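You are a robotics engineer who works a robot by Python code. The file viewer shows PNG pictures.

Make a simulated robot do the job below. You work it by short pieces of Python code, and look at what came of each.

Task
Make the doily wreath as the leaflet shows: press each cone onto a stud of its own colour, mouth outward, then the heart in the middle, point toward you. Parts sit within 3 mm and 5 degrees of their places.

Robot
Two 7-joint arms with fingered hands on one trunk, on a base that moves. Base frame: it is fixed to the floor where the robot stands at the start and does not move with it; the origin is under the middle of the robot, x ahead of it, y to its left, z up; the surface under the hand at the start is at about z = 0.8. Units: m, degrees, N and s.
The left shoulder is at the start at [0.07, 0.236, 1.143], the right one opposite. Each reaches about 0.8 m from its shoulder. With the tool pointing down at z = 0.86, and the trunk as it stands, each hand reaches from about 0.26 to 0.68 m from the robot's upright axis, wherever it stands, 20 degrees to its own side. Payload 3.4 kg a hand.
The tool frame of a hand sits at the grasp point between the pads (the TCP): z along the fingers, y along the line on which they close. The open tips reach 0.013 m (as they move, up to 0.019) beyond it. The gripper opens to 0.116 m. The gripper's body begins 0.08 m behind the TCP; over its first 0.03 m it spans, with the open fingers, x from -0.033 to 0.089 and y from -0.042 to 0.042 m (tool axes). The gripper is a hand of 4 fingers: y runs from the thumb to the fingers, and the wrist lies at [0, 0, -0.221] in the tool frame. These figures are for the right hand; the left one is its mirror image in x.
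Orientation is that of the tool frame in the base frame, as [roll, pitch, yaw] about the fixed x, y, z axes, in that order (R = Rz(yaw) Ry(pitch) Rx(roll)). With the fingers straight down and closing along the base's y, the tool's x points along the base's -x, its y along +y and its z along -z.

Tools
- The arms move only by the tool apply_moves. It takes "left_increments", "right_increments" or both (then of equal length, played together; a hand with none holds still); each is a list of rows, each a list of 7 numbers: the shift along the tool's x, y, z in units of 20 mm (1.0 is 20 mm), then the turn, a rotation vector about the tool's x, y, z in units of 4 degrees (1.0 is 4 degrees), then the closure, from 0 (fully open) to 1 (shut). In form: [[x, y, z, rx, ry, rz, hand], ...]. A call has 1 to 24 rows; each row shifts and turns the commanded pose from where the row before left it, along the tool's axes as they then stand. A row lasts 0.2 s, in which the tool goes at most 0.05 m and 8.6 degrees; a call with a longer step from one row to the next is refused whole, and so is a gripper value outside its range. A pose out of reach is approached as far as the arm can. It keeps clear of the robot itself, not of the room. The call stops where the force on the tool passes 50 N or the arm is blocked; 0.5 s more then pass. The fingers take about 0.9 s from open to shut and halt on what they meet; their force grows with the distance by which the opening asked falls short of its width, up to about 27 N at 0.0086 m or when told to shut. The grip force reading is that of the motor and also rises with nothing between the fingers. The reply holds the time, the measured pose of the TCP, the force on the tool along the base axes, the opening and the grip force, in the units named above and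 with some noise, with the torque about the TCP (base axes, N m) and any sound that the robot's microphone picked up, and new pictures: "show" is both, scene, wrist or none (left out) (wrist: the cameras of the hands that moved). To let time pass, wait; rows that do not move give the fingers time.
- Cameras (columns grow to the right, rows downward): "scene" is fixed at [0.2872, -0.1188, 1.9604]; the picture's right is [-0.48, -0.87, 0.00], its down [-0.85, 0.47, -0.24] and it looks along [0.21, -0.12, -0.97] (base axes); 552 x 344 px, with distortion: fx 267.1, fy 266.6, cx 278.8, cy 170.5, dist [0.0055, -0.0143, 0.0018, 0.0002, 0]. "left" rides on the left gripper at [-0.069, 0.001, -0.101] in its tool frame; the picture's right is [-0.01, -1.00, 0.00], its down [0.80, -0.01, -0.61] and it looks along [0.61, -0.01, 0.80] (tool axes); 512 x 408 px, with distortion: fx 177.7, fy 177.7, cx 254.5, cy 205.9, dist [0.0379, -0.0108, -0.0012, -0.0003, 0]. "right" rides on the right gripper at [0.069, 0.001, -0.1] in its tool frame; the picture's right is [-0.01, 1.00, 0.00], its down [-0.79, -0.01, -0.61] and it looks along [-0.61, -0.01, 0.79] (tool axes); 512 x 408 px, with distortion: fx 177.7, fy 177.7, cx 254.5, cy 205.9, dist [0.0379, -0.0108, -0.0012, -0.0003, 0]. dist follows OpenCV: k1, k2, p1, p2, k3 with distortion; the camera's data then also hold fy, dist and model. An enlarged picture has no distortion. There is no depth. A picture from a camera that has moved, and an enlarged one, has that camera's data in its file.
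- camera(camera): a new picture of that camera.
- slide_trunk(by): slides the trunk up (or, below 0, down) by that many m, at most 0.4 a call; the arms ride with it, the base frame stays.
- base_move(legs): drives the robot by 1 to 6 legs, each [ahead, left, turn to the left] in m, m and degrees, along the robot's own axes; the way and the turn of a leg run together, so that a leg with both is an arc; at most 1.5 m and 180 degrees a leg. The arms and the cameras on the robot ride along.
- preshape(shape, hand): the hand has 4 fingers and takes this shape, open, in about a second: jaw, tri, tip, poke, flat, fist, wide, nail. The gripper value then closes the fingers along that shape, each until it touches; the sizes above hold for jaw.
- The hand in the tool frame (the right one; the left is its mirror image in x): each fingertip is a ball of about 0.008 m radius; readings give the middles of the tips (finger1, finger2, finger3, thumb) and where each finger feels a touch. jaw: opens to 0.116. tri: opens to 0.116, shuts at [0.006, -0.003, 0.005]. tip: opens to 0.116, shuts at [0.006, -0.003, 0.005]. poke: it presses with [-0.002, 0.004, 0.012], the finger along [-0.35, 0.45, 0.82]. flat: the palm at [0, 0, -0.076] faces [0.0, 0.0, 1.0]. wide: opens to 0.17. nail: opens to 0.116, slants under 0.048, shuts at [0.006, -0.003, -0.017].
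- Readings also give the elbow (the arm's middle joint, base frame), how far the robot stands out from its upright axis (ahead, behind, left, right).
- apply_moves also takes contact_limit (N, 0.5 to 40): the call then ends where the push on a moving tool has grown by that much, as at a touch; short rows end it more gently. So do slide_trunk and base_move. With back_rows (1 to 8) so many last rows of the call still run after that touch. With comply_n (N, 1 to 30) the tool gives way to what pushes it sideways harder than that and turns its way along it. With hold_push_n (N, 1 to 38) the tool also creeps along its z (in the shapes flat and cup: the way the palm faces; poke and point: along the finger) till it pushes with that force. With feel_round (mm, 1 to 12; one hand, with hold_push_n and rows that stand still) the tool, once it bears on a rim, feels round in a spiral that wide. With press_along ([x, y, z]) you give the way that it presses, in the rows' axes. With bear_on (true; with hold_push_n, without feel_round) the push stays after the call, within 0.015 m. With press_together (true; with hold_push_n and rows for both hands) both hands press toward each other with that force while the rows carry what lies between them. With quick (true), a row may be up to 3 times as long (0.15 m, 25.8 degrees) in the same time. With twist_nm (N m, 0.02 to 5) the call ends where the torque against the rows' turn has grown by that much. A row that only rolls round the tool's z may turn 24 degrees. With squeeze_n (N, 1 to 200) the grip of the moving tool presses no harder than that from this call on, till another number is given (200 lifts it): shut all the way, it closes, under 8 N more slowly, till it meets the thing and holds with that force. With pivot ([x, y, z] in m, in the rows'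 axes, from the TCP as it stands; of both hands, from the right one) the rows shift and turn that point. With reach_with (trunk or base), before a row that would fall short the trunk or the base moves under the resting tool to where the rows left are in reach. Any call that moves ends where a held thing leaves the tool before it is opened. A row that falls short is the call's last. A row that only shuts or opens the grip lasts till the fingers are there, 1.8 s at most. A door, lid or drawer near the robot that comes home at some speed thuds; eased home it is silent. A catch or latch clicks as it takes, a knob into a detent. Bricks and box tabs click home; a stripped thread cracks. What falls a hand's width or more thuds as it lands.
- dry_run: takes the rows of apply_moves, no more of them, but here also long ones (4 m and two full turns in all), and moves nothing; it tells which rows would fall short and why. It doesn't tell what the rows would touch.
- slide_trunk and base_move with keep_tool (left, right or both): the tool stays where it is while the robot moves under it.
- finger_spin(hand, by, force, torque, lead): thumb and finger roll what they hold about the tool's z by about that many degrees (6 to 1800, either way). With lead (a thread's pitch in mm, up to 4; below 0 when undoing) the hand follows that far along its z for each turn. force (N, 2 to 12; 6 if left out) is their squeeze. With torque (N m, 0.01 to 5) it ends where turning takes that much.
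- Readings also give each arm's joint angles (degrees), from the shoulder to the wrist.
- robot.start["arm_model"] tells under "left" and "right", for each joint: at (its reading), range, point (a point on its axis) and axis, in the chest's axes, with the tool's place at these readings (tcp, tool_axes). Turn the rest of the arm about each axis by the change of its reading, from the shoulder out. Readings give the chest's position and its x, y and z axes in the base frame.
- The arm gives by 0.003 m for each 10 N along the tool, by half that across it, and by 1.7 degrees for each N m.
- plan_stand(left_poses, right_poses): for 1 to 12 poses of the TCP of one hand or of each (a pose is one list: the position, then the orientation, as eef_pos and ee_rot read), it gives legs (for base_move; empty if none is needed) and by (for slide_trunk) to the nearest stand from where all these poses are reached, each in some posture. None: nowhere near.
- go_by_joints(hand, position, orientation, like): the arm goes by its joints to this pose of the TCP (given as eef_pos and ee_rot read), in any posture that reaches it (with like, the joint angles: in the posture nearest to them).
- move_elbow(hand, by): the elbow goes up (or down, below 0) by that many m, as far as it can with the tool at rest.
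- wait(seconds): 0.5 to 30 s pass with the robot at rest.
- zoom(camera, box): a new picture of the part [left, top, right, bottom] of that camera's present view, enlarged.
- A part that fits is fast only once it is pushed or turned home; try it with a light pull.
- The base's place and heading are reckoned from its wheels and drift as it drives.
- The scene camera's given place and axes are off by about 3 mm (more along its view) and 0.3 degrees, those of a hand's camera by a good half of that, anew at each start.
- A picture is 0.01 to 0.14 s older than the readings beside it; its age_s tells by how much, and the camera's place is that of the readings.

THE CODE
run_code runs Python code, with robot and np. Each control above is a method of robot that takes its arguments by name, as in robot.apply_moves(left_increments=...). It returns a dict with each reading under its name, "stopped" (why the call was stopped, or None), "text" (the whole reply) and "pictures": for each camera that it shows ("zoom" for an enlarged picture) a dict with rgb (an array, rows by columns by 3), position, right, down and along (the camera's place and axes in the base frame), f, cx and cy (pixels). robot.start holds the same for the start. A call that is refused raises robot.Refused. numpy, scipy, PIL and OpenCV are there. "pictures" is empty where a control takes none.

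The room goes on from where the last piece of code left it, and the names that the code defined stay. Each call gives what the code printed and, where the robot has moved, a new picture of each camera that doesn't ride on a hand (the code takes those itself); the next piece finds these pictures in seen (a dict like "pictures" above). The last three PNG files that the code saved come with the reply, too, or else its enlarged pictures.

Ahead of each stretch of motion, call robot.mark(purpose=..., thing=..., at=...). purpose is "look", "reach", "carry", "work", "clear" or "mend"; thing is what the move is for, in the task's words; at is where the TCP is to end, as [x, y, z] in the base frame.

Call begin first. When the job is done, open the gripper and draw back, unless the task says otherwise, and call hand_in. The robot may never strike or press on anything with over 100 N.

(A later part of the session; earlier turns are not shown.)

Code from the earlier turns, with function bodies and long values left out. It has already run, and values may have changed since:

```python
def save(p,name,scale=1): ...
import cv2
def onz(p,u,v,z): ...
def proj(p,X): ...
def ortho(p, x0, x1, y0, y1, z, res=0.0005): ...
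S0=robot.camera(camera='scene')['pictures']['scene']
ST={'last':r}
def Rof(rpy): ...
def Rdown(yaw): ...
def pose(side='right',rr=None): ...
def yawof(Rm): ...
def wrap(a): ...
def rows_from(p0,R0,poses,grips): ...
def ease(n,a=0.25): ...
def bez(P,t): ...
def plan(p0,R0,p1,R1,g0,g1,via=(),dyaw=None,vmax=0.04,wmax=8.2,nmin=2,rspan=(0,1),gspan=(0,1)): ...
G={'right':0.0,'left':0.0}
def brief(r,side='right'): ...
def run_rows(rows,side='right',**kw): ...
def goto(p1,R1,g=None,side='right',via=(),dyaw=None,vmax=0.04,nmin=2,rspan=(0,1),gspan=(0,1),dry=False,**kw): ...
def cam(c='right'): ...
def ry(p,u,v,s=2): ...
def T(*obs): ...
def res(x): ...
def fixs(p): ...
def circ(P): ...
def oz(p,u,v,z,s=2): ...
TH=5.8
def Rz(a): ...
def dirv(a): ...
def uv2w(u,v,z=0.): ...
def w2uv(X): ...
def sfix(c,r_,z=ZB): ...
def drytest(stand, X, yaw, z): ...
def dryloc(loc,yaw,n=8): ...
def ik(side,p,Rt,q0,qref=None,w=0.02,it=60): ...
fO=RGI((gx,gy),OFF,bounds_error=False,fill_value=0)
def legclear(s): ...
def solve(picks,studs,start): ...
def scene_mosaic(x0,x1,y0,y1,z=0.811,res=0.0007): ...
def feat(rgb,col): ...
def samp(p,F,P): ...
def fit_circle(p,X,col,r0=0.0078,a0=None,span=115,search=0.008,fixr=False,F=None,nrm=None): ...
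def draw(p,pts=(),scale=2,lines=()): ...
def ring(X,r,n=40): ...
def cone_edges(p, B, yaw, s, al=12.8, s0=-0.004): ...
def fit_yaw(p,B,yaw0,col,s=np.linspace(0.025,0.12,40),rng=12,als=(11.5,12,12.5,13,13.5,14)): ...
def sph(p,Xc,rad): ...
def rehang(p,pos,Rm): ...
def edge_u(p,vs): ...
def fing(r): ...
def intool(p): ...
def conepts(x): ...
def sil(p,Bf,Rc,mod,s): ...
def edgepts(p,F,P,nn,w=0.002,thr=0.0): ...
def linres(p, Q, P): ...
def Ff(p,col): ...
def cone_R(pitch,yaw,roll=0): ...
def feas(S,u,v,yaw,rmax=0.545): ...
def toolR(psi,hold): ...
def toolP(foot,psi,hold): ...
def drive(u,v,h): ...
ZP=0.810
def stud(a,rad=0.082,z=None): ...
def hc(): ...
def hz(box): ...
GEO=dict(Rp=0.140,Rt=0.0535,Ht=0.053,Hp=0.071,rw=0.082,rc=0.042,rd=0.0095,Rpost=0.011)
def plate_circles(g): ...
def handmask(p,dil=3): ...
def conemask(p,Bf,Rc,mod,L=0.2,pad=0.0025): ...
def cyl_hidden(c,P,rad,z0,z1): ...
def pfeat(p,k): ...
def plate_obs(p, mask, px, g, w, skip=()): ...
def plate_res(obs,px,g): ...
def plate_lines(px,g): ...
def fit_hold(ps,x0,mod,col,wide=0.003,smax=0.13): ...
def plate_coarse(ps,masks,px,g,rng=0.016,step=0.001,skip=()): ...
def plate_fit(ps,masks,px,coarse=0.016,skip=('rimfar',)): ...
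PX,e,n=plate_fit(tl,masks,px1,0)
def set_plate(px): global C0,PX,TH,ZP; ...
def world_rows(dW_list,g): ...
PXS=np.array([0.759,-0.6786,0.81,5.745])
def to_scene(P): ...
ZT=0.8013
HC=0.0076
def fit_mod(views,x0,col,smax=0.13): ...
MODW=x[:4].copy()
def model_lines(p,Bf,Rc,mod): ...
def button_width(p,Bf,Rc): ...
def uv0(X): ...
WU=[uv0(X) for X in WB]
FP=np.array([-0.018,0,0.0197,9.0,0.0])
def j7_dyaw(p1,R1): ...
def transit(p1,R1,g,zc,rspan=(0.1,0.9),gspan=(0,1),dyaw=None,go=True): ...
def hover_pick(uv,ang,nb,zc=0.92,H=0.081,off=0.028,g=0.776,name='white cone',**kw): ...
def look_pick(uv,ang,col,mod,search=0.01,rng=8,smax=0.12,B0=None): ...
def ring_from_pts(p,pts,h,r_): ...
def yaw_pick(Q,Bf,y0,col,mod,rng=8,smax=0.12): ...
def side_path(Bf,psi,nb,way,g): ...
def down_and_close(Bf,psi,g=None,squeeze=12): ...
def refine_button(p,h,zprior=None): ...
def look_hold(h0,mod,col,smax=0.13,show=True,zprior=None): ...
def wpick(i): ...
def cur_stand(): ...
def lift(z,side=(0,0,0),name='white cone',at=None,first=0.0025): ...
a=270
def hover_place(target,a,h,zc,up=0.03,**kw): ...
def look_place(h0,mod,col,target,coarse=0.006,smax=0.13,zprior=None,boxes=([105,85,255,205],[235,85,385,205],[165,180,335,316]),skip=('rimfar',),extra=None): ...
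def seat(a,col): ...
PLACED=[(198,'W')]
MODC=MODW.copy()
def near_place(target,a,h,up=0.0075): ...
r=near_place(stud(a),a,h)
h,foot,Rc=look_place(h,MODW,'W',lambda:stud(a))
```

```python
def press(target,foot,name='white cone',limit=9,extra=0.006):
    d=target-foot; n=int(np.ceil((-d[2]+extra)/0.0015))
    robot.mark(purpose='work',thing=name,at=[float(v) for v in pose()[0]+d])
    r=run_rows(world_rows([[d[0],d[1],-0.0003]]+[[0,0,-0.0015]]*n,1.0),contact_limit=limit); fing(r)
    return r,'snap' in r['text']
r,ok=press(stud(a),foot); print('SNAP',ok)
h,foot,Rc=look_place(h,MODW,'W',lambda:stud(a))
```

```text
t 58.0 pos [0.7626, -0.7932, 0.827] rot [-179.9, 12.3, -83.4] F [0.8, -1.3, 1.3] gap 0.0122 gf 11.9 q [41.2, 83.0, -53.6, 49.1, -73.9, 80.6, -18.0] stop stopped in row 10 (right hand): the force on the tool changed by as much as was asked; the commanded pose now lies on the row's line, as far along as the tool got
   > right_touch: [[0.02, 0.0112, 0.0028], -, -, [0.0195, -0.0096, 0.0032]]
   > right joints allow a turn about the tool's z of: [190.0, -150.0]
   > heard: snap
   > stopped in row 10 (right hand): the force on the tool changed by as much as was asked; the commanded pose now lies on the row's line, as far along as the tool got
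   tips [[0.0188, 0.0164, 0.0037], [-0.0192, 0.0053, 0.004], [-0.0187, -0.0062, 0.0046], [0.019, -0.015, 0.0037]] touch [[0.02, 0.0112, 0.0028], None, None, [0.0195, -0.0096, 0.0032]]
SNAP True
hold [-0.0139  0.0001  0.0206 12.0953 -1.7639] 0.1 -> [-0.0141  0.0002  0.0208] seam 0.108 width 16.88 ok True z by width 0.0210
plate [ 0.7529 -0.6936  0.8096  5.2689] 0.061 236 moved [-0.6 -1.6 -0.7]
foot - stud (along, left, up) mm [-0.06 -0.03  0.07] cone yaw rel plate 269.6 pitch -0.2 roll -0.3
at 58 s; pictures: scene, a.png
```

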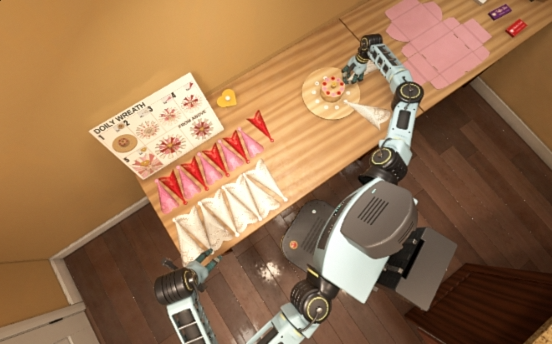

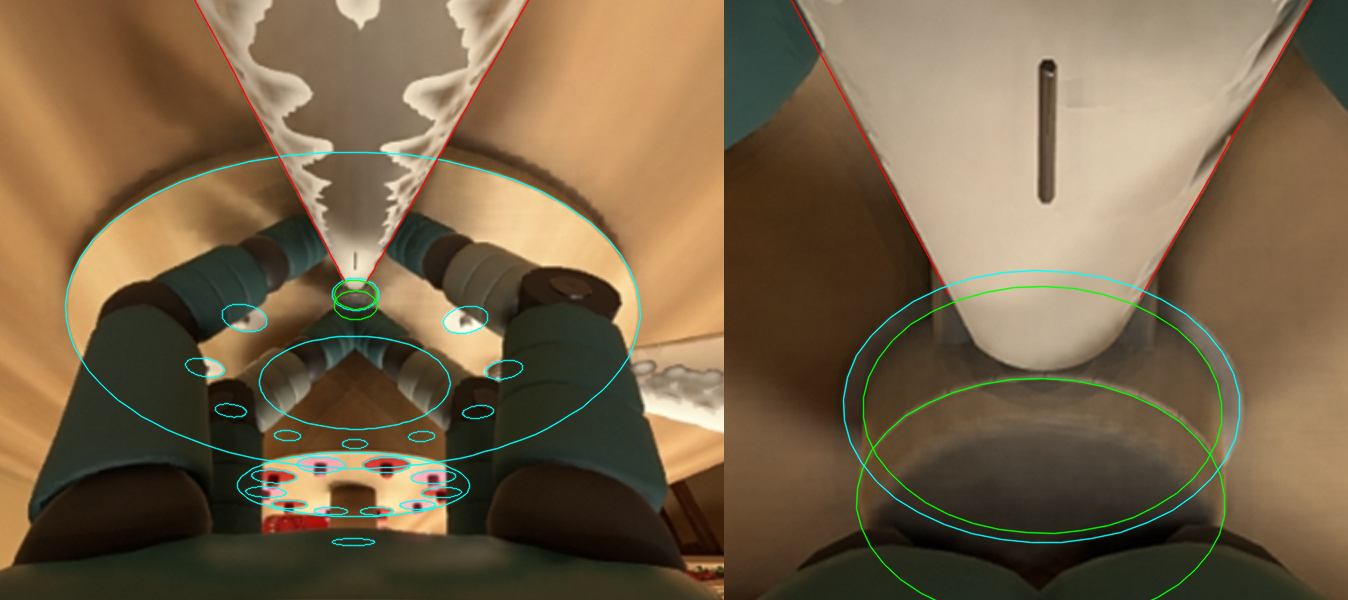

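```python
PLACED.append((270,'W'))
def s_uv(X): return (Rz(-PXS[3])@np.array([X[0]-PXS[0],X[1]-PXS[1],0]))[:2]
def s_w(uv,z): return np.r_[PXS[:2],z]+Rz(PXS[3])@np.array([uv[0],uv[1],0])
def scene_cone(uv,ang,col,mod,search=0.02,rng=20,smax=0.12):
    B=s_w(uv,ZT+HC); S=fixs(S0); u,v=proj(S,B+0.06*dirv(ang+PXS[3]))[0]
    z=fixs(robot.zoom(camera='scene',box=[int(u-56),int(v-35),int(u+56),int(v+35)])['pictures']['zoom'])
    F=Ff(z,col); g=np.arange(-search,search+1e-9,0.0006); O=np.stack(np.meshgrid(g,g,[0.],indexing='ij'),-1).reshape(-1,1,3)+B
    an=np.radians(ang+PXS[3]+180+np.linspace(-125,125,32)); E=np.stack([np.cos(an),np.sin(an),0*an],1)
    sc=np.clip(samp(z,F,O+E*0.0068)-samp(z,F,O+E*0.0103),-0.1,0.25).mean(1)+0.3*np.clip(samp(z,F,O+E*0.003)-np.percentile(F,30),-0.2,0.2).mean(1); X=O[sc.argmax(),0]
    Bf=np.r_[X[:2],ZT]; y=yaw_pick(z,Bf,ang+PXS[3],col,mod,rng,smax); q=s_uv(Bf)
    print('scene: uv',q,'ang',round(y-PXS[3],1),'score',round(sc.max(),2)); save(draw(z,lines=model_lines(z,Bf,Rz(y),mod))[50:650,200:900],'b.png')
    return q,y-PXS[3]
def transit(p1,R1,g,zc,rspan=(0.1,0.9),gspan=(0,1),dyaw=None,pre=None,gopen=None):
    p0,R0=pose(); head=[]; ps_=p0; g0=G['right'] if gopen is None else gopen
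    if pre is not None:
        head=[(p0+np.array(d),R0) for d in pre]; ps_=head[-1][0]
    dy=j7_dyaw(p1,R1) if dyaw is None else dyaw
    via=[np.r_[ps_[:2],zc+max(0,zc-ps_[2])*0.7],np.r_[(ps_[:2]+p1[:2])/2,zc],np.r_[p1[:2],zc+max(0,zc-p1[2])*0.9]]
    poses,gr=plan(ps_,R0,np.array(p1),R1,g0,g,via,dy,0.045,rspan=rspan,gspan=gspan)
    poses=head+poses; gr=[g0]*len(head)+gr
    k=max(1,int(np.ceil(len(poses)/24))); sub=poses[::-1][::k][::-1]
    t=robot.dry_run(right_increments=rows_from(p0,R0,sub,[g]*len(sub)))['text'].split('\n')[0]; print(len(poses),'rows;',t)
    if not t.startswith('every'): raise RuntimeError('out of reach')
    return run_rows(rows_from(p0,R0,poses,gr))
PRE=[[0,0,0.003],[0,0,0.012],[0,0,0.028]]
def release(name='white cone',g=0.70):
    robot.mark(purpose='clear',thing=name,at=[float(v) for v in pose()[0]+[0,0,0.03]])
    r=run_rows([[0,0,0,0,0,0,g]]); fing(r); return r
def hover_pick(uv,ang,nb,zc=0.925,H=0.081,off=0.028,fwd=0.016,g=0.776,name='white cone',**kw):
    psi=ang+TH; B=uv2w(uv[0],uv[1],ZT)
    robot.mark(purpose='reach',thing=name,at=[float(v) for v in toolP(B,psi,FP)])
    return transit(toolP(B-nb*off*dirv(psi+90)-fwd*dirv(psi)+[0,0,H],psi,FP),toolR(psi,FP),g,zc,**kw)
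def look_pick(uv,ang,col,mod,search=0.01,rng=8,smax=0.12,B0=None,name='a.png'):
    Q=hc(); B=uv2w(uv[0],uv[1],ZT+HC) if B0 is None else np.r_[B0[:2],ZT+HC]; u,v=proj(Q,B)[0]; zb=hz([u-45,v-42,u+45,v+30])
    F=feat(zb['rgb'],col); mk=zb['rgb'].astype(int); fm=(mk[...,0]<mk[...,1]+3)&(mk.max(2)<140); F[cv2.dilate(fm.astype(np.uint8),np.ones((3,3),np.uint8))>0]=np.percentile(F[~fm],25)
    X,rr,P,n=fit_circle(zb,B,col,r0=0.008,span=85,search=search,F=F); Bf=np.r_[X[:2],ZT]; y=yaw_pick(Q,Bf,ang+TH,col,mod,rng,smax)
    print('button',Bf,'uv',w2uv(Bf)[:2],'r',round(rr*1000,2),'n',n,'yaw rel',round(y-TH,1))
    save(np.hstack([draw(Q,lines=model_lines(Q,Bf,Rz(y),mod))[:600,100:924],draw(zb,[(P,(255,0,0))])[100:700,250:774]]),name)
    return Bf,y,(n>=30 and abs(rr-0.008)<0.0003)
FP=np.array([-0.020,0,0.0194,9.0,0.0])
uv,ang=scene_cone(WU[2],8,'W',MODW)
r=release()
r=hover_pick(uv,ang,+1,pre=PRE)
Bf,psi,ok=look_pick(uv,ang,'W',MODW); print(ok)
```

```text
scene: uv [-0.299   0.4779] ang 9.8 score 0.31
t 59.5 pos [0.7631, -0.7915, 0.8273] rot [-179.8, 12.1, -83.5] F [-0.1, 0.6, 2.9] gap 0.0371 gf 0.0 q [41.2, 82.9, -53.6, 49.3, -74.1, 80.5, -17.7] stop None
   > right_touch: [-, -, -, [0.0242, -0.0273, 0.0139]]
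   > right joints allow a turn about the tool's z of: [190.0, -150.0]
   tips [[0.0193, 0.0327, 0.0046], [-0.0189, 0.0257, 0.0044], [-0.0186, -0.0248, 0.0037], [0.0191, -0.0246, 0.0047]] touch [None, None, None, [0.0242, -0.0273, 0.0139]]
turn (99, array([  54.,   25.,  -64.,  124., -103.,  113.,   12.]))
20 rows; every row is in reach
t 64.8 pos [0.424, -0.272, 0.8956] rot [179.8, 8.9, 14.8] F [0.0, 0.8, 0.3] gap 0.0259 gf 0.1 q [70.0, 30.0, -77.3, 124.9, -94.2, 99.6, 15.4] stop None
   > right joints allow a turn about the tool's z of: [160.0, -180.0]
button [ 0.4176 -0.2435  0.8013] uv [-0.2925  0.4789] r 8.07 n 48 yaw rel 10.0
True
at 65 s; pictures: scene, b.png, a.png
```

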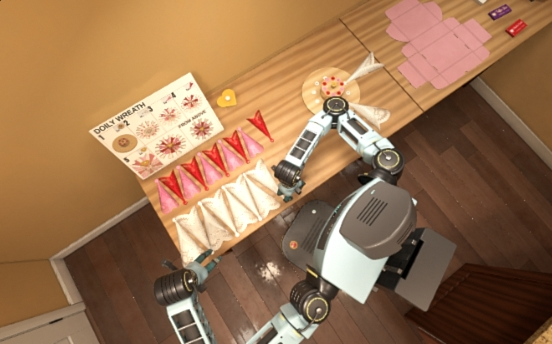

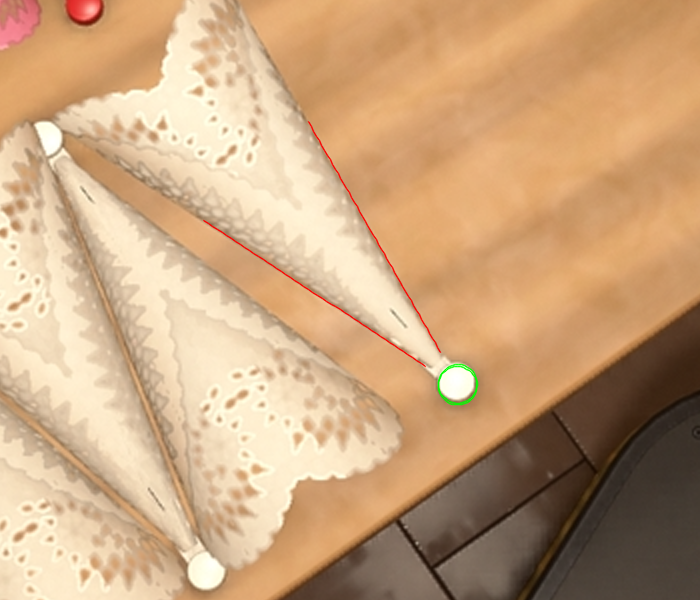

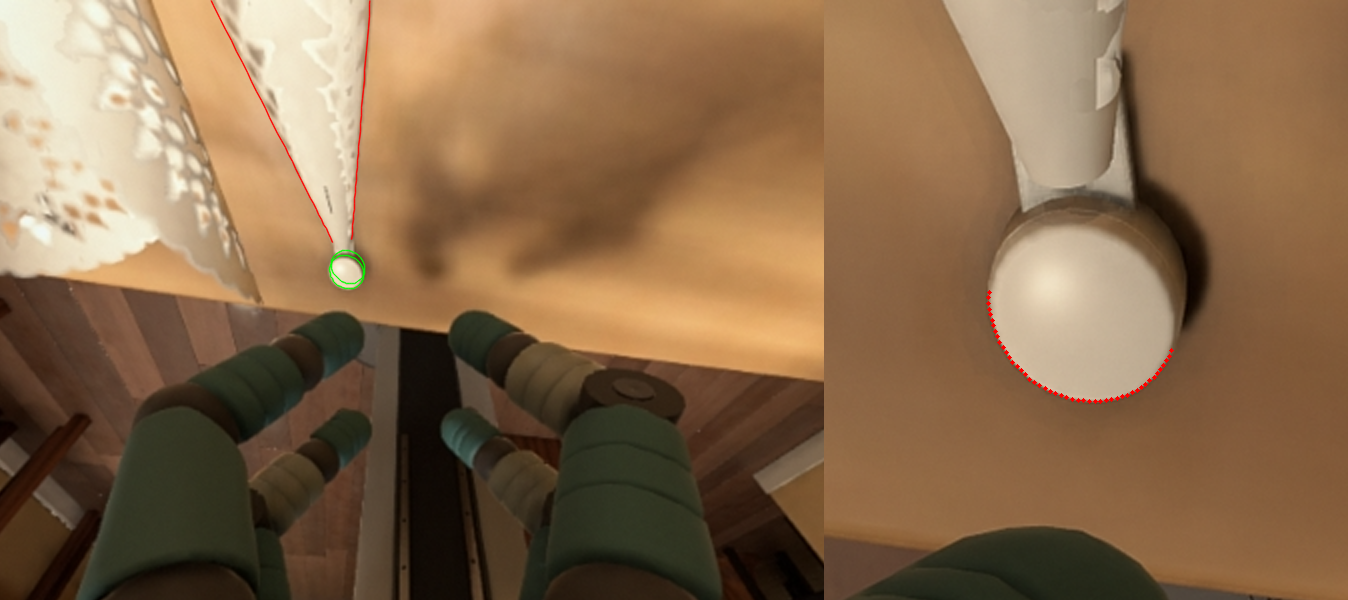

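```python
WAY=[(-27,76,10),(-25,54,3),(-21,38,0),(-11,32,0),(-1,30,0),(4,25,0),(1,19,0),(0,15,0)]
def side_path(Bf,psi,nb,way,g):
    p0,R0=pose(); Rt=toolR(psi,FP)
    ps=[(toolP(Bf+nb*l/1000*dirv(psi+90)-f/1000*dirv(psi)+[0,0,(H-8.7)/1000],psi,FP),Rt) for l,H,f in way]
    return rows_from(p0,R0,ps,[g]*len(ps) if np.isscalar(g) else g)
def release(name='white cone',g=0.72):
    robot.mark(purpose='clear',thing=name,at=[float(v) for v in pose()[0]+[0,0,0.03]])
    r=run_rows([[0,0,0,0,0,0,0.78]]+world_rows([[0,0,0.0015]],g)); fing(r); return r
def grasp(Bf,psi,nb,col,mod,way=WAY,g=0.776,smax=0.12):
    r=run_rows(side_path(Bf,psi,nb,way,g)); fing(r)
    if r['stopped'] or abs(r['right_contact_force'][2])>3: raise RuntimeError('contact')
    Bf2,psi2,ok=look_pick(None,psi-TH,col,mod,search=0.005,B0=Bf,rng=4,name='b.png',smax=smax)
    if not ok or np.linalg.norm(Bf2-Bf)>0.006: raise RuntimeError('button fit')
    return down_and_close(Bf2,psi2)
r=grasp(Bf,psi,+1,'W',MODW)
h=look_hold(FP+[0.003,0,0.001,1,0],MODW,'W')
```

```text
t 66.9 pos [0.442, -0.2353, 0.8227] rot [179.8, 9.1, 15.2] F [0.1, 0.2, 0.4] gap 0.0264 gf 0.1 q [65.2, 24.8, -84.1, 112.0, -103.7, 92.8, 7.3] stop None
   > right joints allow a turn about the tool's z of: [170.0, -180.0]
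   tips [[0.0193, 0.0207, 0.0043], [-0.0189, 0.021, 0.0037], [-0.0186, -0.0214, 0.0038], [0.0192, -0.0209, 0.005]] touch None
button [ 0.4188 -0.2428  0.8013] uv [-0.2913  0.4796] r 7.91 n 48 yaw rel 9.2
t 68.5 pos [0.439, -0.2362, 0.8177] rot [-179.9, 8.8, 14.9] F [-0.3, 0.0, -0.2] gap 0.0274 gf 0.0 q [64.5, 25.2, -84.7, 112.5, -104.9, 91.9, 8.0] stop stopped in row 5 (right hand): the force on the tool changed by as much as was asked; the commanded pose now lies on the row's line, as far along as the tool got
   > right joints allow a turn about the tool's z of: [170.0, -180.0]
   > stopped in row 5 (right hand): the force on the tool changed by as much as was asked; the commanded pose now lies on the row's line, as far along as the tool got
   touch z 0.8177 planned 0.8173
t 69.7 pos [0.4405, -0.2375, 0.8177] rot [-179.9, 8.8, 14.9] F [0.4, 0.7, -0.5] gap 0.0208 gf 11.7 q [64.6, 25.3, -84.6, 112.5, -104.8, 91.9, 7.9] stop None
   > right_touch: [[0.0199, 0.0122, 0.003], -, -, [0.0197, -0.0107, 0.0026]]
   > right joints allow a turn about the tool's z of: [170.0, -180.0]
   tips [[0.0194, 0.0167, 0.004], [-0.0192, 0.0059, -0.0002], [-0.0194, -0.0057, 0.0001], [0.0182, -0.0168, 0.0028]] touch [[0.0199, 0.0122, 0.003], None, None, [0.0197, -0.0107, 0.0026]]
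code32:6: RuntimeWarning: invalid value encountered in sqrt
  cph=np.tan(al)*(c@ax)/np.linalg.norm(cp); sph=np.sqrt(1-cph**2); out=[]
hold [-0.0223  0.0007  0.0204  7.7953 -0.62  ] 0.1 -> [-0.0207  0.0008  0.0193] seam 0.022 width 17.38 ok True z by width 0.0178
at 70 s; pictures: scene, b.png, a.png
```

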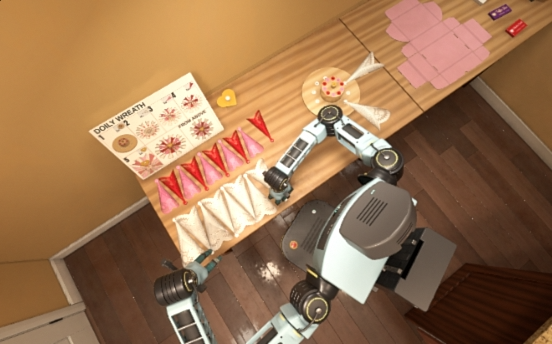

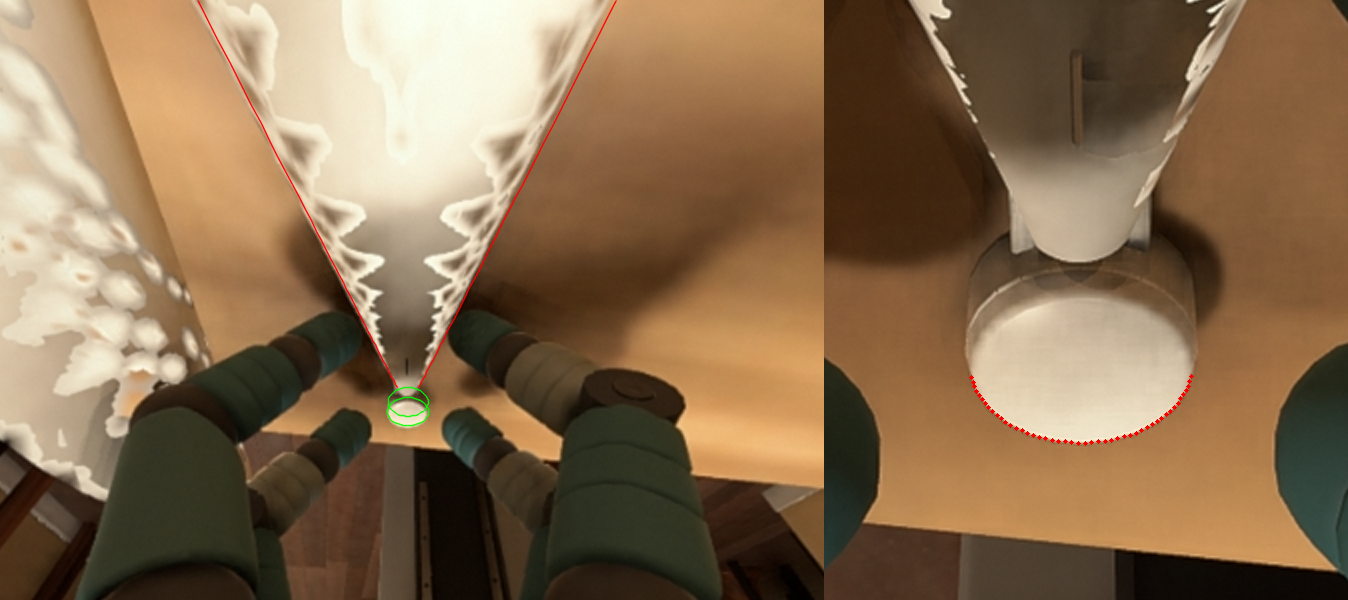

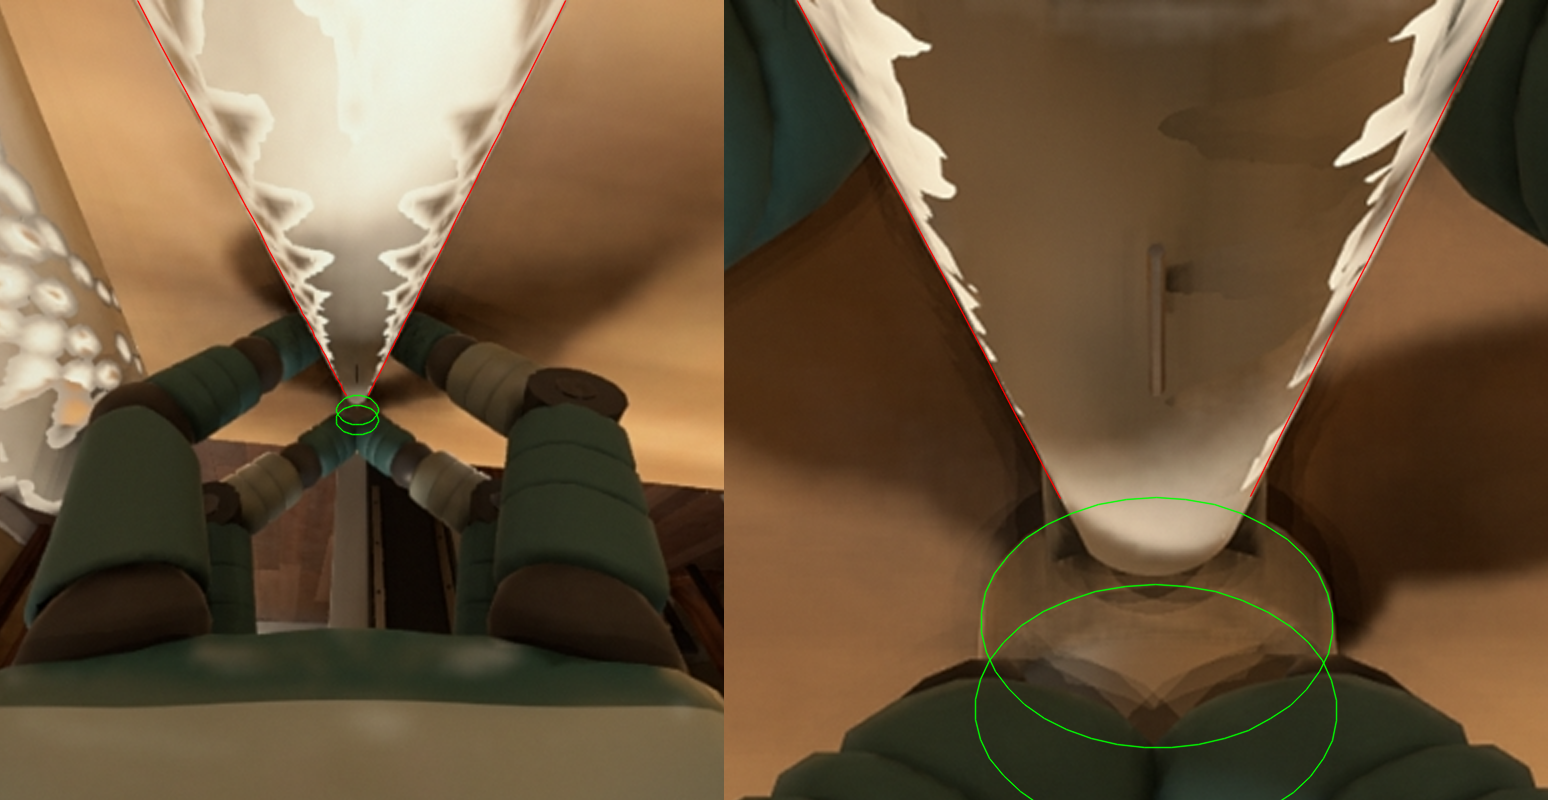

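```python
STs=np.array([(u,v,h_) for u in np.arange(-0.70,-0.41,0.04) for v in np.arange(0.1,0.9,0.05) for h_ in (-12,-5,5,15,25)]); STs=np.array([s for s in STs if legclear(s)>0.08])
def solve2(picks,studs,start,y0=None,held=False,wt=0.002,rmax=0.54,fixed=None):
    S=np.vstack([start,STs]); Dm=np.hypot(S[:,None,0]-S[None,:,0],S[:,None,1]-S[None,:,1])+np.abs(S[:,None,2]-S[None,:,2])*0.004; Dm=Dm+0.2*(Dm>0)
    def prep(t):
        ok,x,y,j7=feas(S,*t,rmax); idx=np.where(ok)[0]; return idx,(fO(np.c_[x,y])-j7)[idx],x[idx],y[idx],j7[idx]
    if y0 is None:
        p0,R0=pose(); bx,by,bh=ST['last']['robot x, y, heading']; l=Rz(-bh)@(p0+0.035*R0[:,0]-[bx,by,0]); yr=yawof(R0)-bh; g_=fO([[np.clip(l[0],0.25,0.55),np.clip(l[1],-0.7,0.05)]])[0]-ST['last']['right_joint angles'][6]; y0=g_+wrap(yr-g_)
    PK=[prep(p) for p in picks]; PL=[prep(s) for s in studs]; st0=(np.array([0]),np.array([y0]),[0],[0],[0])
    def step(c,A,B):
        Mx=c[:,None]+Dm[np.ix_(A[0],B[0])]+wt*np.abs(A[1][:,None]-B[1][None,:]); return Mx.min(0),Mx.argmin(0)
    seq=([st0] if held else [])+PK
    cur={0:((np.zeros(1) if held else step(np.zeros(1),st0,PK[0])[0]),None)}; cur={0:(cur[0][0],[[] for _ in cur[0][0]])}
    for i in range(len(seq)):
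        nxt={}
        for m,(c,paths) in cur.items():
            for k in range(len(studs)):
                if m>>k&1 or len(PL[k][0])==0 or (fixed and i in fixed and studs[k][2]!=fixed[i]): continue
                c1,a1=step(c,seq[i],PL[k])
                if i+1<len(seq): c2,a2=step(c1,PL[k],seq[i+1])
                else: a2=np.array([c1.argmin()]); c2=c1[a2]
                m2=m|1<<k
                if m2 not in nxt: nxt[m2]=(np.full(len(c2),1e9),[None]*len(c2))
                for j in np.where(c2<nxt[m2][0])[0]: nxt[m2][0][j]=c2[j]; nxt[m2][1][j]=paths[a1[a2[j]]]+[(i,a1[a2[j]],k,a2[j])]
        cur=nxt
    m=min(cur,key=lambda m:cur[m][0].min()); j=cur[m][0].argmin(); print('cost',round(cur[m][0][j],2))
    for i,sp,k,s in cur[m][1][j]:
        A=seq[i];B=PL[k]; print('pick',np.round(S[A[0][sp]],2),np.round([A[2][sp],A[3][sp],A[4][sp]],2),'-> stud',studs[k][2],np.round(S[B[0][s]],2),np.round([B[2][s],B[3][s],B[4][s]],2))
def wfree(): return [(*(0.138*dirv(a_))[:2],a_) for a_ in range(18,360,36) if (a_,'W') not in PLACED]
solve2([wpick(i) for i in (3,4,9,8,7,6,5)],wfree(),cur_stand(),held=True)
```

```text
cost 6.47
pick [-0.57  0.38 21.43] [0 0 0] -> stud 54 [-0.57  0.38 21.43] [   0.51   -0.49 -121.88]
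pick [-0.46  0.4  25.  ] [   0.34    0.   -152.27] -> stud 342 [-0.46  0.4  25.  ] [  0.35  -0.65 -70.4 ]
pick [-0.62  0.45 25.  ] [ 0.4  -0.02 15.42] -> stud 234 [-0.62  0.45 25.  ] [ 0.25 -0.74 14.18]
pick [-0.7  0.8 15. ] [  0.56  -0.03 154.08] -> stud 162 [-0.62  0.65 15.  ] [ 0.31 -0.71 84.02]
pick [-0.62  0.65 25.  ] [ 0.42  0.03 13.63] -> stud 126 [-0.62  0.65 25.  ] [  0.26  -0.72 128.  ]
pick [-0.66  0.7   5.  ] [  0.51   0.05 154.61] -> stud 306 [-0.46  0.45 25.  ] [  0.25  -0.74 -57.99]
pick [-0.54  0.55 25.  ] [ 0.34  0.04 28.95] -> stud 18 [-0.46  0.5  25.  ] [   0.34   -0.66 -109.53]
pick [-0.46  0.5  25.  ] [   0.35    0.02 -153.07] -> stud 90 [-0.46  0.5  25.  ] [   0.26   -0.52 -154.24]
at 70 s; pictures: none, as the robot has not moved
```

```python
def lift_pre(psi,nb,side=0.012): d=-nb*dirv(psi+90)*side; return [np.array([0,0,0.0025]),np.array([0,0,0.012])+0.3*d,np.array([0,0,0.032])+0.7*d,np.array([0,0,0.058])+d]
a=54
robot.mark(purpose='carry',thing='white cone',at=[float(v) for v in toolP(stud(a),a+TH,h)])
r=hover_place(stud(a)+0.003*dirv(a+TH),a,h,0.93,up=0.025,pre=lift_pre(psi,+1)); fing(r)
h,foot,Rc=look_place(h,MODW,'W',lambda:stud(a),coarse=0.012)
```

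```text
turn (45, array([  74.,   64.,  -79.,   65.,  -99.,   90., -122.]))
18 rows; every row is in reach
t 74.6 pos [0.8027, -0.6013, 0.8491] rot [-179.8, 8.1, 59.6] F [0.3, 0.0, 0.6] gap 0.02 gf 11.7 q [68.5, 64.6, -72.2, 67.5, -101.6, 91.8, -120.6] stop None
   > right_touch: [[0.0201, 0.0109, 0.0032], -, -, [0.0198, -0.012, 0.0038]]
   > right joints allow a turn about the tool's z of: [290.0, -50.0]
   tips [[0.0192, 0.0158, 0.004], [-0.0192, 0.0059, -0.0002], [-0.0194, -0.0057, 0.0001], [0.0198, -0.0169, 0.0036]] touch [[0.0201, 0.0109, 0.0032], None, None, [0.0198, -0.012, 0.0038]]
hold [-0.0209  0.0003  0.0191  6.6167 -0.2848] 0.12 -> [-0.0198  0.0004  0.018 ] seam 0.077 width 17.30 ok True z by width 0.0168
plate [ 0.7554 -0.693   0.8093  5.1637] 0.058 208 moved [ 2.5  0.6 -0.3]
foot - stud (along, left, up) mm [-1.15  5.87 24.84] cone yaw rel plate 54.1 pitch -1.5 roll 0.2
at 75 s; pictures: scene, a.png
```

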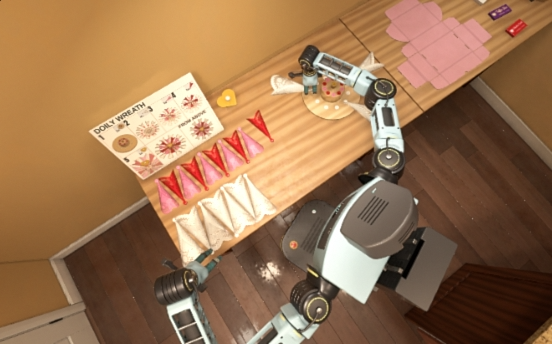

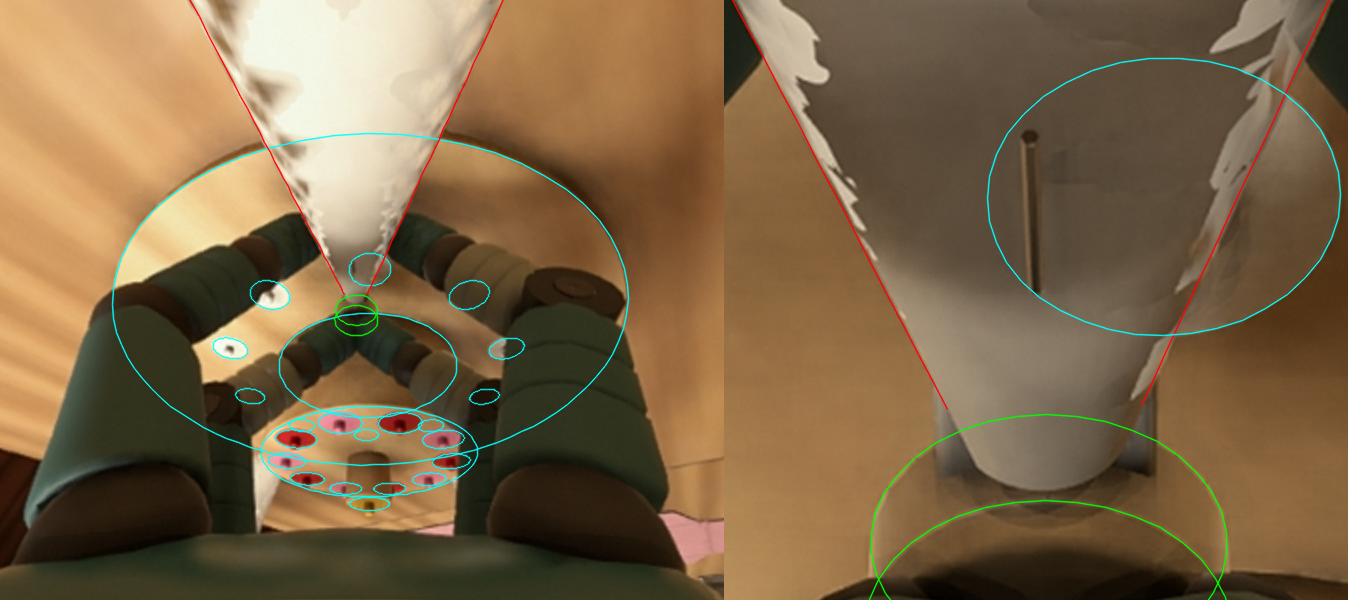

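```python
h=look_hold(h,MODW,'W',show=False); h=look_hold(h,MODW,'W',show=False)
r=near_place(stud(a),a,h)
h,foot,Rc=look_place(h,MODW,'W',lambda:stud(a))
```

```text
hold [-0.02    0.0004  0.0178  6.5455 -0.2797] 0.12 -> [-0.0195  0.0004  0.0174] seam 0.081 width 17.10 ok True z by width 0.0168
hold [-0.0196  0.0003  0.0173  6.5277 -0.2964] 0.12 -> [-0.0192  0.0004  0.017 ] seam 0.082 width 17.02 ok True z by width 0.0167
t 75.4 pos [0.8087, -0.604, 0.8315] rot [-179.6, 6.4, 59.5] F [-0.1, -0.5, -1.1] gap 0.02 gf 12.0 q [66.6, 64.0, -72.2, 64.9, -100.9, 88.1, -122.5] stop None
   > right_touch: [[0.0203, 0.0102, 0.0031], -, -, [0.0202, -0.0115, 0.0029]]
   > right joints allow a turn about the tool's z of: [290.0, -50.0]
hold [-0.0194  0.0003  0.0169  6.4572 -0.2945] 0.12 -> [-0.0196  0.0005  0.0175] seam 0.078 width 16.80 ok True z by width 0.0179
plate [ 0.7557 -0.6924  0.8098  5.1233] 0.053 172 moved [0.3 0.6 0.6]
foot - stud (along, left, up) mm [-0.32 -0.64  6.51] cone yaw rel plate 54.0 pitch 0.1 roll 0.4
at 75 s; pictures: scene, a.png
```

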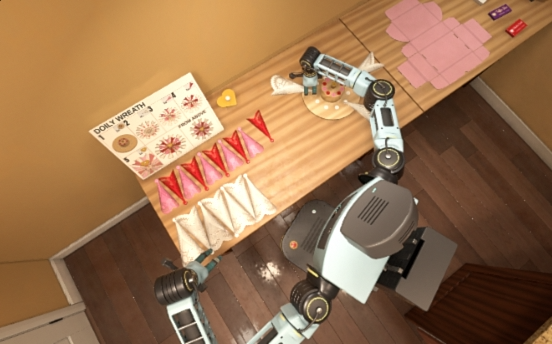

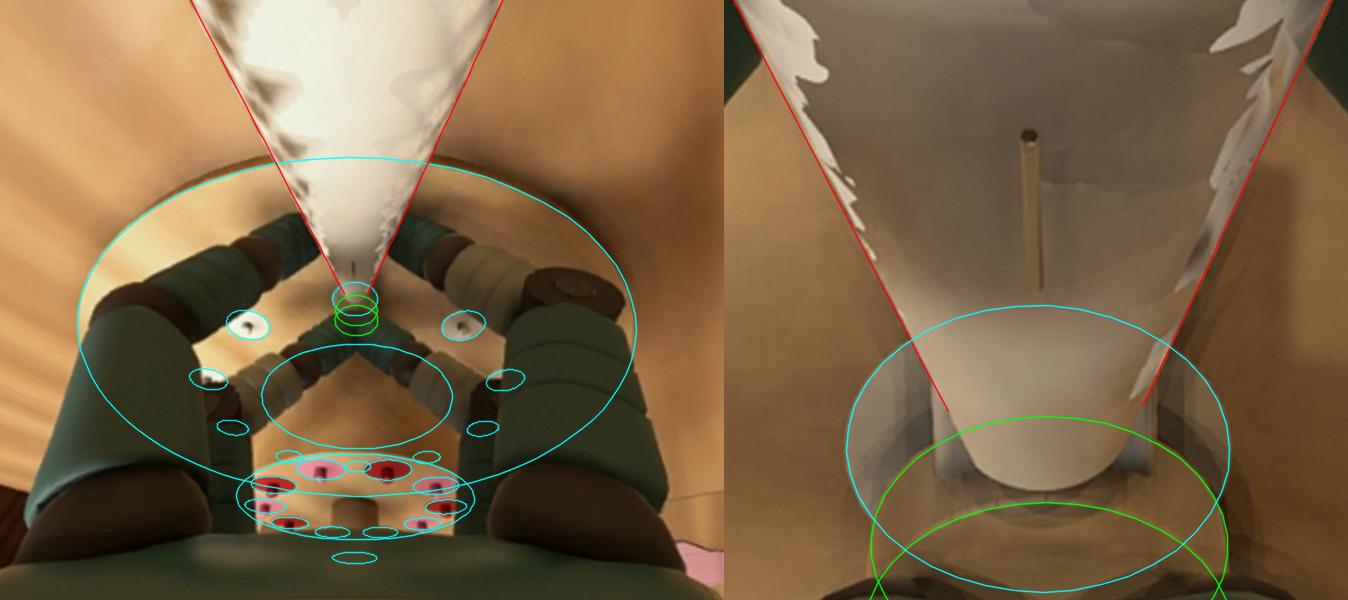

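```python
r,ok=press(stud(a),foot); print('SNAP',ok)
h,foot,Rc=look_place(h,MODW,'W',lambda:stud(a))
if ok: uv,ang=scene_cone(WU[3]+[0,0.015],185,'W',MODW,search=0.025)
```

```text
t 77.5 pos [0.8094, -0.6042, 0.8249] rot [-179.6, 6.5, 59.5] F [-0.1, 0.1, -1.7] gap 0.0196 gf 11.8 q [66.1, 63.3, -72.3, 63.7, -101.1, 87.4, -122.9] stop stopped in row 8 (right hand): the force on the tool changed by as much as was asked; the commanded pose now lies on the row's line, as far along as the tool got
   > right_touch: [[0.02, 0.0104, 0.0035], -, -, [0.0199, -0.0116, 0.0032]]
   > right joints allow a turn about the tool's z of: [290.0, -50.0]
   > heard: snap
   > stopped in row 8 (right hand): the force on the tool changed by as much as was asked; the commanded pose now lies on the row's line, as far along as the tool got
   tips [[0.0192, 0.0158, 0.004], [-0.0192, 0.0059, -0.0002], [-0.0194, -0.0057, 0.0001], [0.0198, -0.0169, 0.0036]] touch [[0.02, 0.0104, 0.0035], None, None, [0.0199, -0.0116, 0.0032]]
SNAP True
hold [-0.0195 -0.0005  0.0175  6.2645 -1.0917] 0.12 -> [-0.0193 -0.0005  0.0173] seam 0.069 width 17.00 ok True z by width 0.0171
plate [ 0.7558 -0.6922  0.8097  4.8881] 0.058 133 moved [ 0.1  0.2 -0.1]
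foot - stud (along, left, up) mm [-0.06 -0.06  0.1 ] cone yaw rel plate 53.5 pitch -0.2 roll 0.3
scene: uv [-0.11    0.5628] ang 174.5 score 0.31
at 78 s; pictures: scene, a.png, b.png
```

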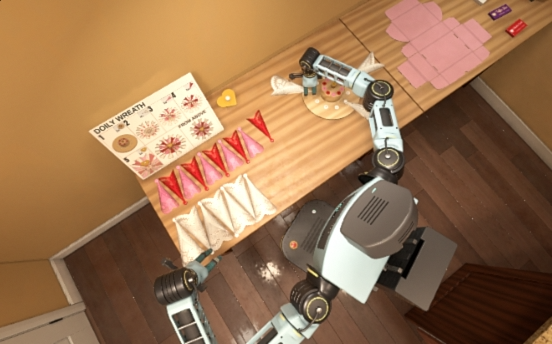

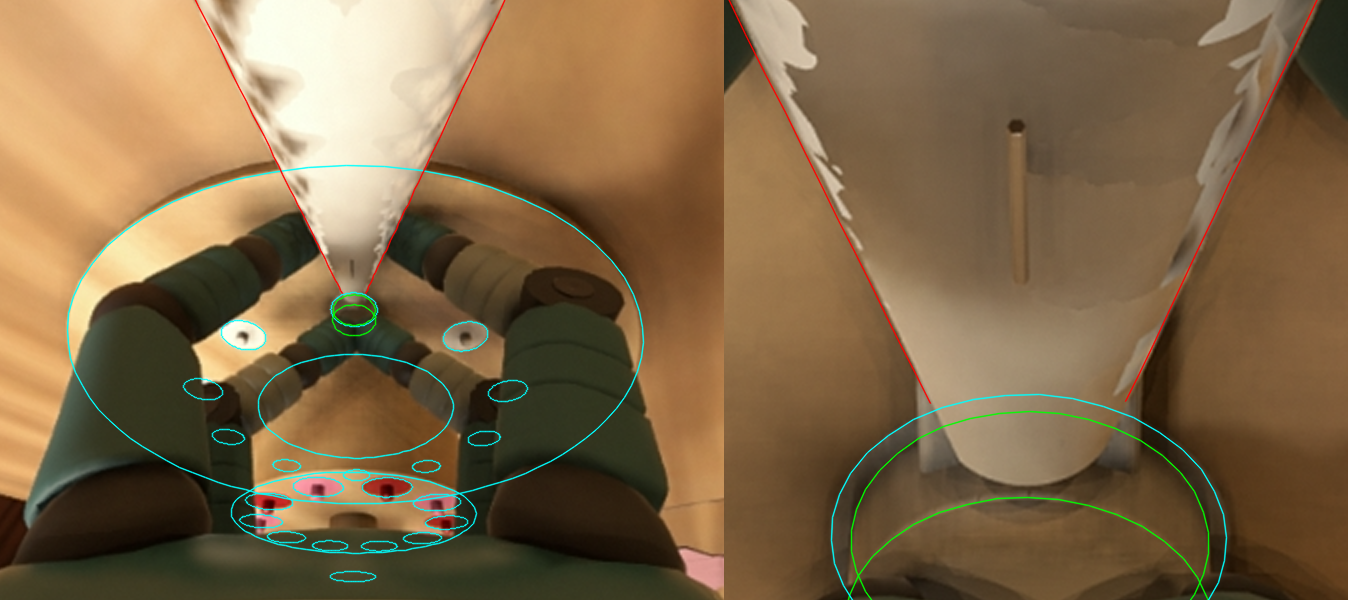

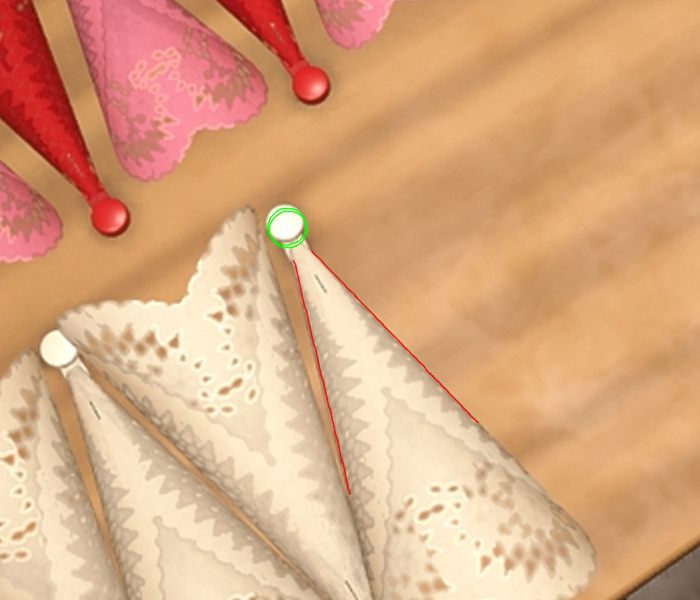

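```python
PLACED.append((54,'W'))
def uv_mosaic(u0,u1,v0,v1,z=0.809,res=0.0007):
    S=fixs(S0); cs=proj(S,np.array([s_w((u,v),z) for u in(u0,u1) for v in(v0,v1)])); a0,b0=np.maximum(cs.min(0),0); a1,b1=cs.max(0); out=None
    for y in np.arange(b0-3,b1,48):
        for x in np.arange(a0-3,a1,82):
            x=int(min(max(x,0),552-92)); y=int(min(max(y,0),344-57)); c=s_uv(onz(S,x+46,y+28,z))
            if not(u0-0.25<c[0]<u1+0.25 and v0-0.25<c[1]<v1+0.25): continue
            t=fixs(robot.zoom(camera='scene',box=[x,y,x+92,y+57])['pictures']['zoom']); Rr=Rz(-PXS[3])
            t['position']=Rr@(t['position']-[PXS[0],PXS[1],0])
            for k in('right','down','along'): t[k]=Rr@t[k]
            im,m=ortho(t,u0,u1,v0,v1,z,res)
            if out is None: out=np.zeros_like(im)
            out[m]=im[m]
    for u in np.arange(np.ceil(u0*10)/10,u1,0.1): r_=int((u1-u)/res); cv2.line(out,(0,r_),(14,r_),(0,255,255)); cv2.putText(out,f'{u:.1f}',(16,r_+4),0,0.45,(0,255,255))
    for v in np.arange(np.ceil(v0*10)/10,v1,0.1): c=int((v1-v)/res); cv2.line(out,(c,0),(c,14),(0,255,255)); cv2.putText(out,f'{v:.1f}',(c-12,27),0,0.45,(0,255,255))
    return out
save(uv_mosaic(-0.36,0.14,0.4,1.02,res=0.0006),'a.png')
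```

```text
at 78 s; pictures: a.png
```

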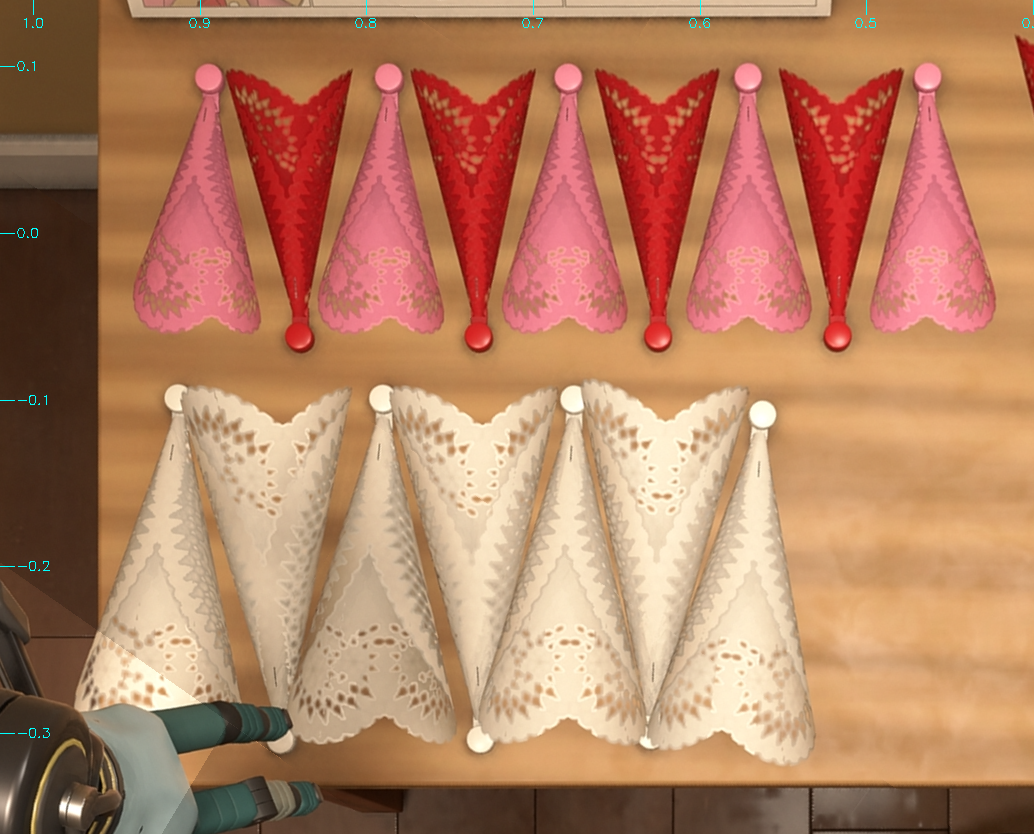

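```python
def predrive(p1,R1,stand):
    bx,by,bh=ST['last']['robot x, y, heading']; b=uv2w(stand[0],stand[1]); A=Rz(bh-(stand[2]+TH))
    return A@(p1-b)+[bx,by,0],A@R1
def hover_pick(uv,ang,nb,zc=0.925,H=0.081,off=0.028,fwd=0.016,g=0.776,name='white cone',stand=None,**kw):
    psi=ang+TH; B=uv2w(uv[0],uv[1],ZT)
    robot.mark(purpose='reach',thing=name,at=[float(v) for v in toolP(B,psi,FP)])
    p1,R1=toolP(B-nb*off*dirv(psi+90)-fwd*dirv(psi)+[0,0,H],psi,FP),toolR(psi,FP)
    if stand is None: return transit(p1,R1,g,zc,**kw)
    r=transit(*predrive(p1,R1,stand),g,zc,**kw)
    if r['stopped']: raise RuntimeError('stopped')
    return drive(*stand)
def carry(target,a,h,zc,pre,stand=None,up=0.025,zfoot=0.90,name='white cone',**kw):
    psi=a+TH; robot.mark(purpose='carry',thing=name,at=[float(v) for v in toolP(target,psi,h)])
    if stand is None: r=transit(toolP(target+0.003*dirv(psi)+[0,0,up],psi,h),toolR(psi,h),1.0,zc,pre=pre,**kw)
    else:
        r=transit(*predrive(toolP(np.r_[target[:2],zfoot]+0.003*dirv(psi),psi,h),toolR(psi,h),stand),1.0,zc,pre=pre,**kw)
        if r['stopped']: raise RuntimeError('stopped')
        r=drive(*stand)
    fing(r); return r
r=release()
r=hover_pick(uv,ang,-1,H=0.095,pre=PRE,stand=(-0.46,0.40,25))
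Bf,psi,ok=look_pick(uv,ang,'W',MODW,search=0.016); print(ok)
```

```text
t 79.0 pos [0.812, -0.6048, 0.8275] rot [-179.6, 6.4, 59.5] F [0.5, 0.5, -0.7] gap 0.0328 gf 0.1 q [66.3, 63.4, -72.3, 63.7, -101.1, 87.5, -123.1] stop None
   > right joints allow a turn about the tool's z of: [290.0, -50.0]
   tips [[0.0189, 0.0239, 0.0047], [-0.0192, 0.0232, 0.0037], [-0.0187, -0.0229, 0.0038], [0.0192, -0.024, 0.0042]] touch None
turn (117, array([  77.,   21.,  -81.,  116., -107.,  104., -147.]))
20 rows; every row is in reach
t 83.6 pos [0.476, -0.2204, 0.9111] rot [-179.7, 9.1, 176.3] F [0.0, 0.7, 0.9] gap 0.0249 gf 0.0 q [83.2, 20.7, -86.4, 117.0, -102.6, 99.4, -144.3] stop None
   > right joints allow a turn about the tool's z of: [320.0, -30.0]
base [0.2646, -0.3345, 29.6] wanted [ 0.2634 -0.3329] 29.88813878837711
t 85.7 pos [0.585, -0.1698, 0.9111] rot [179.9, 9.3, 179.2] F [-0.4, 0.4, -0.6] gap 0.0249 gf 0.1 q [83.2, 20.8, -86.5, 117.1, -102.8, 99.3, -144.3] stop None
button [ 0.5983 -0.1406  0.8013] uv [-0.1099  0.563 ] r 8.12 n 48 yaw rel 174.8
True
at 86 s; pictures: scene, a.png
```

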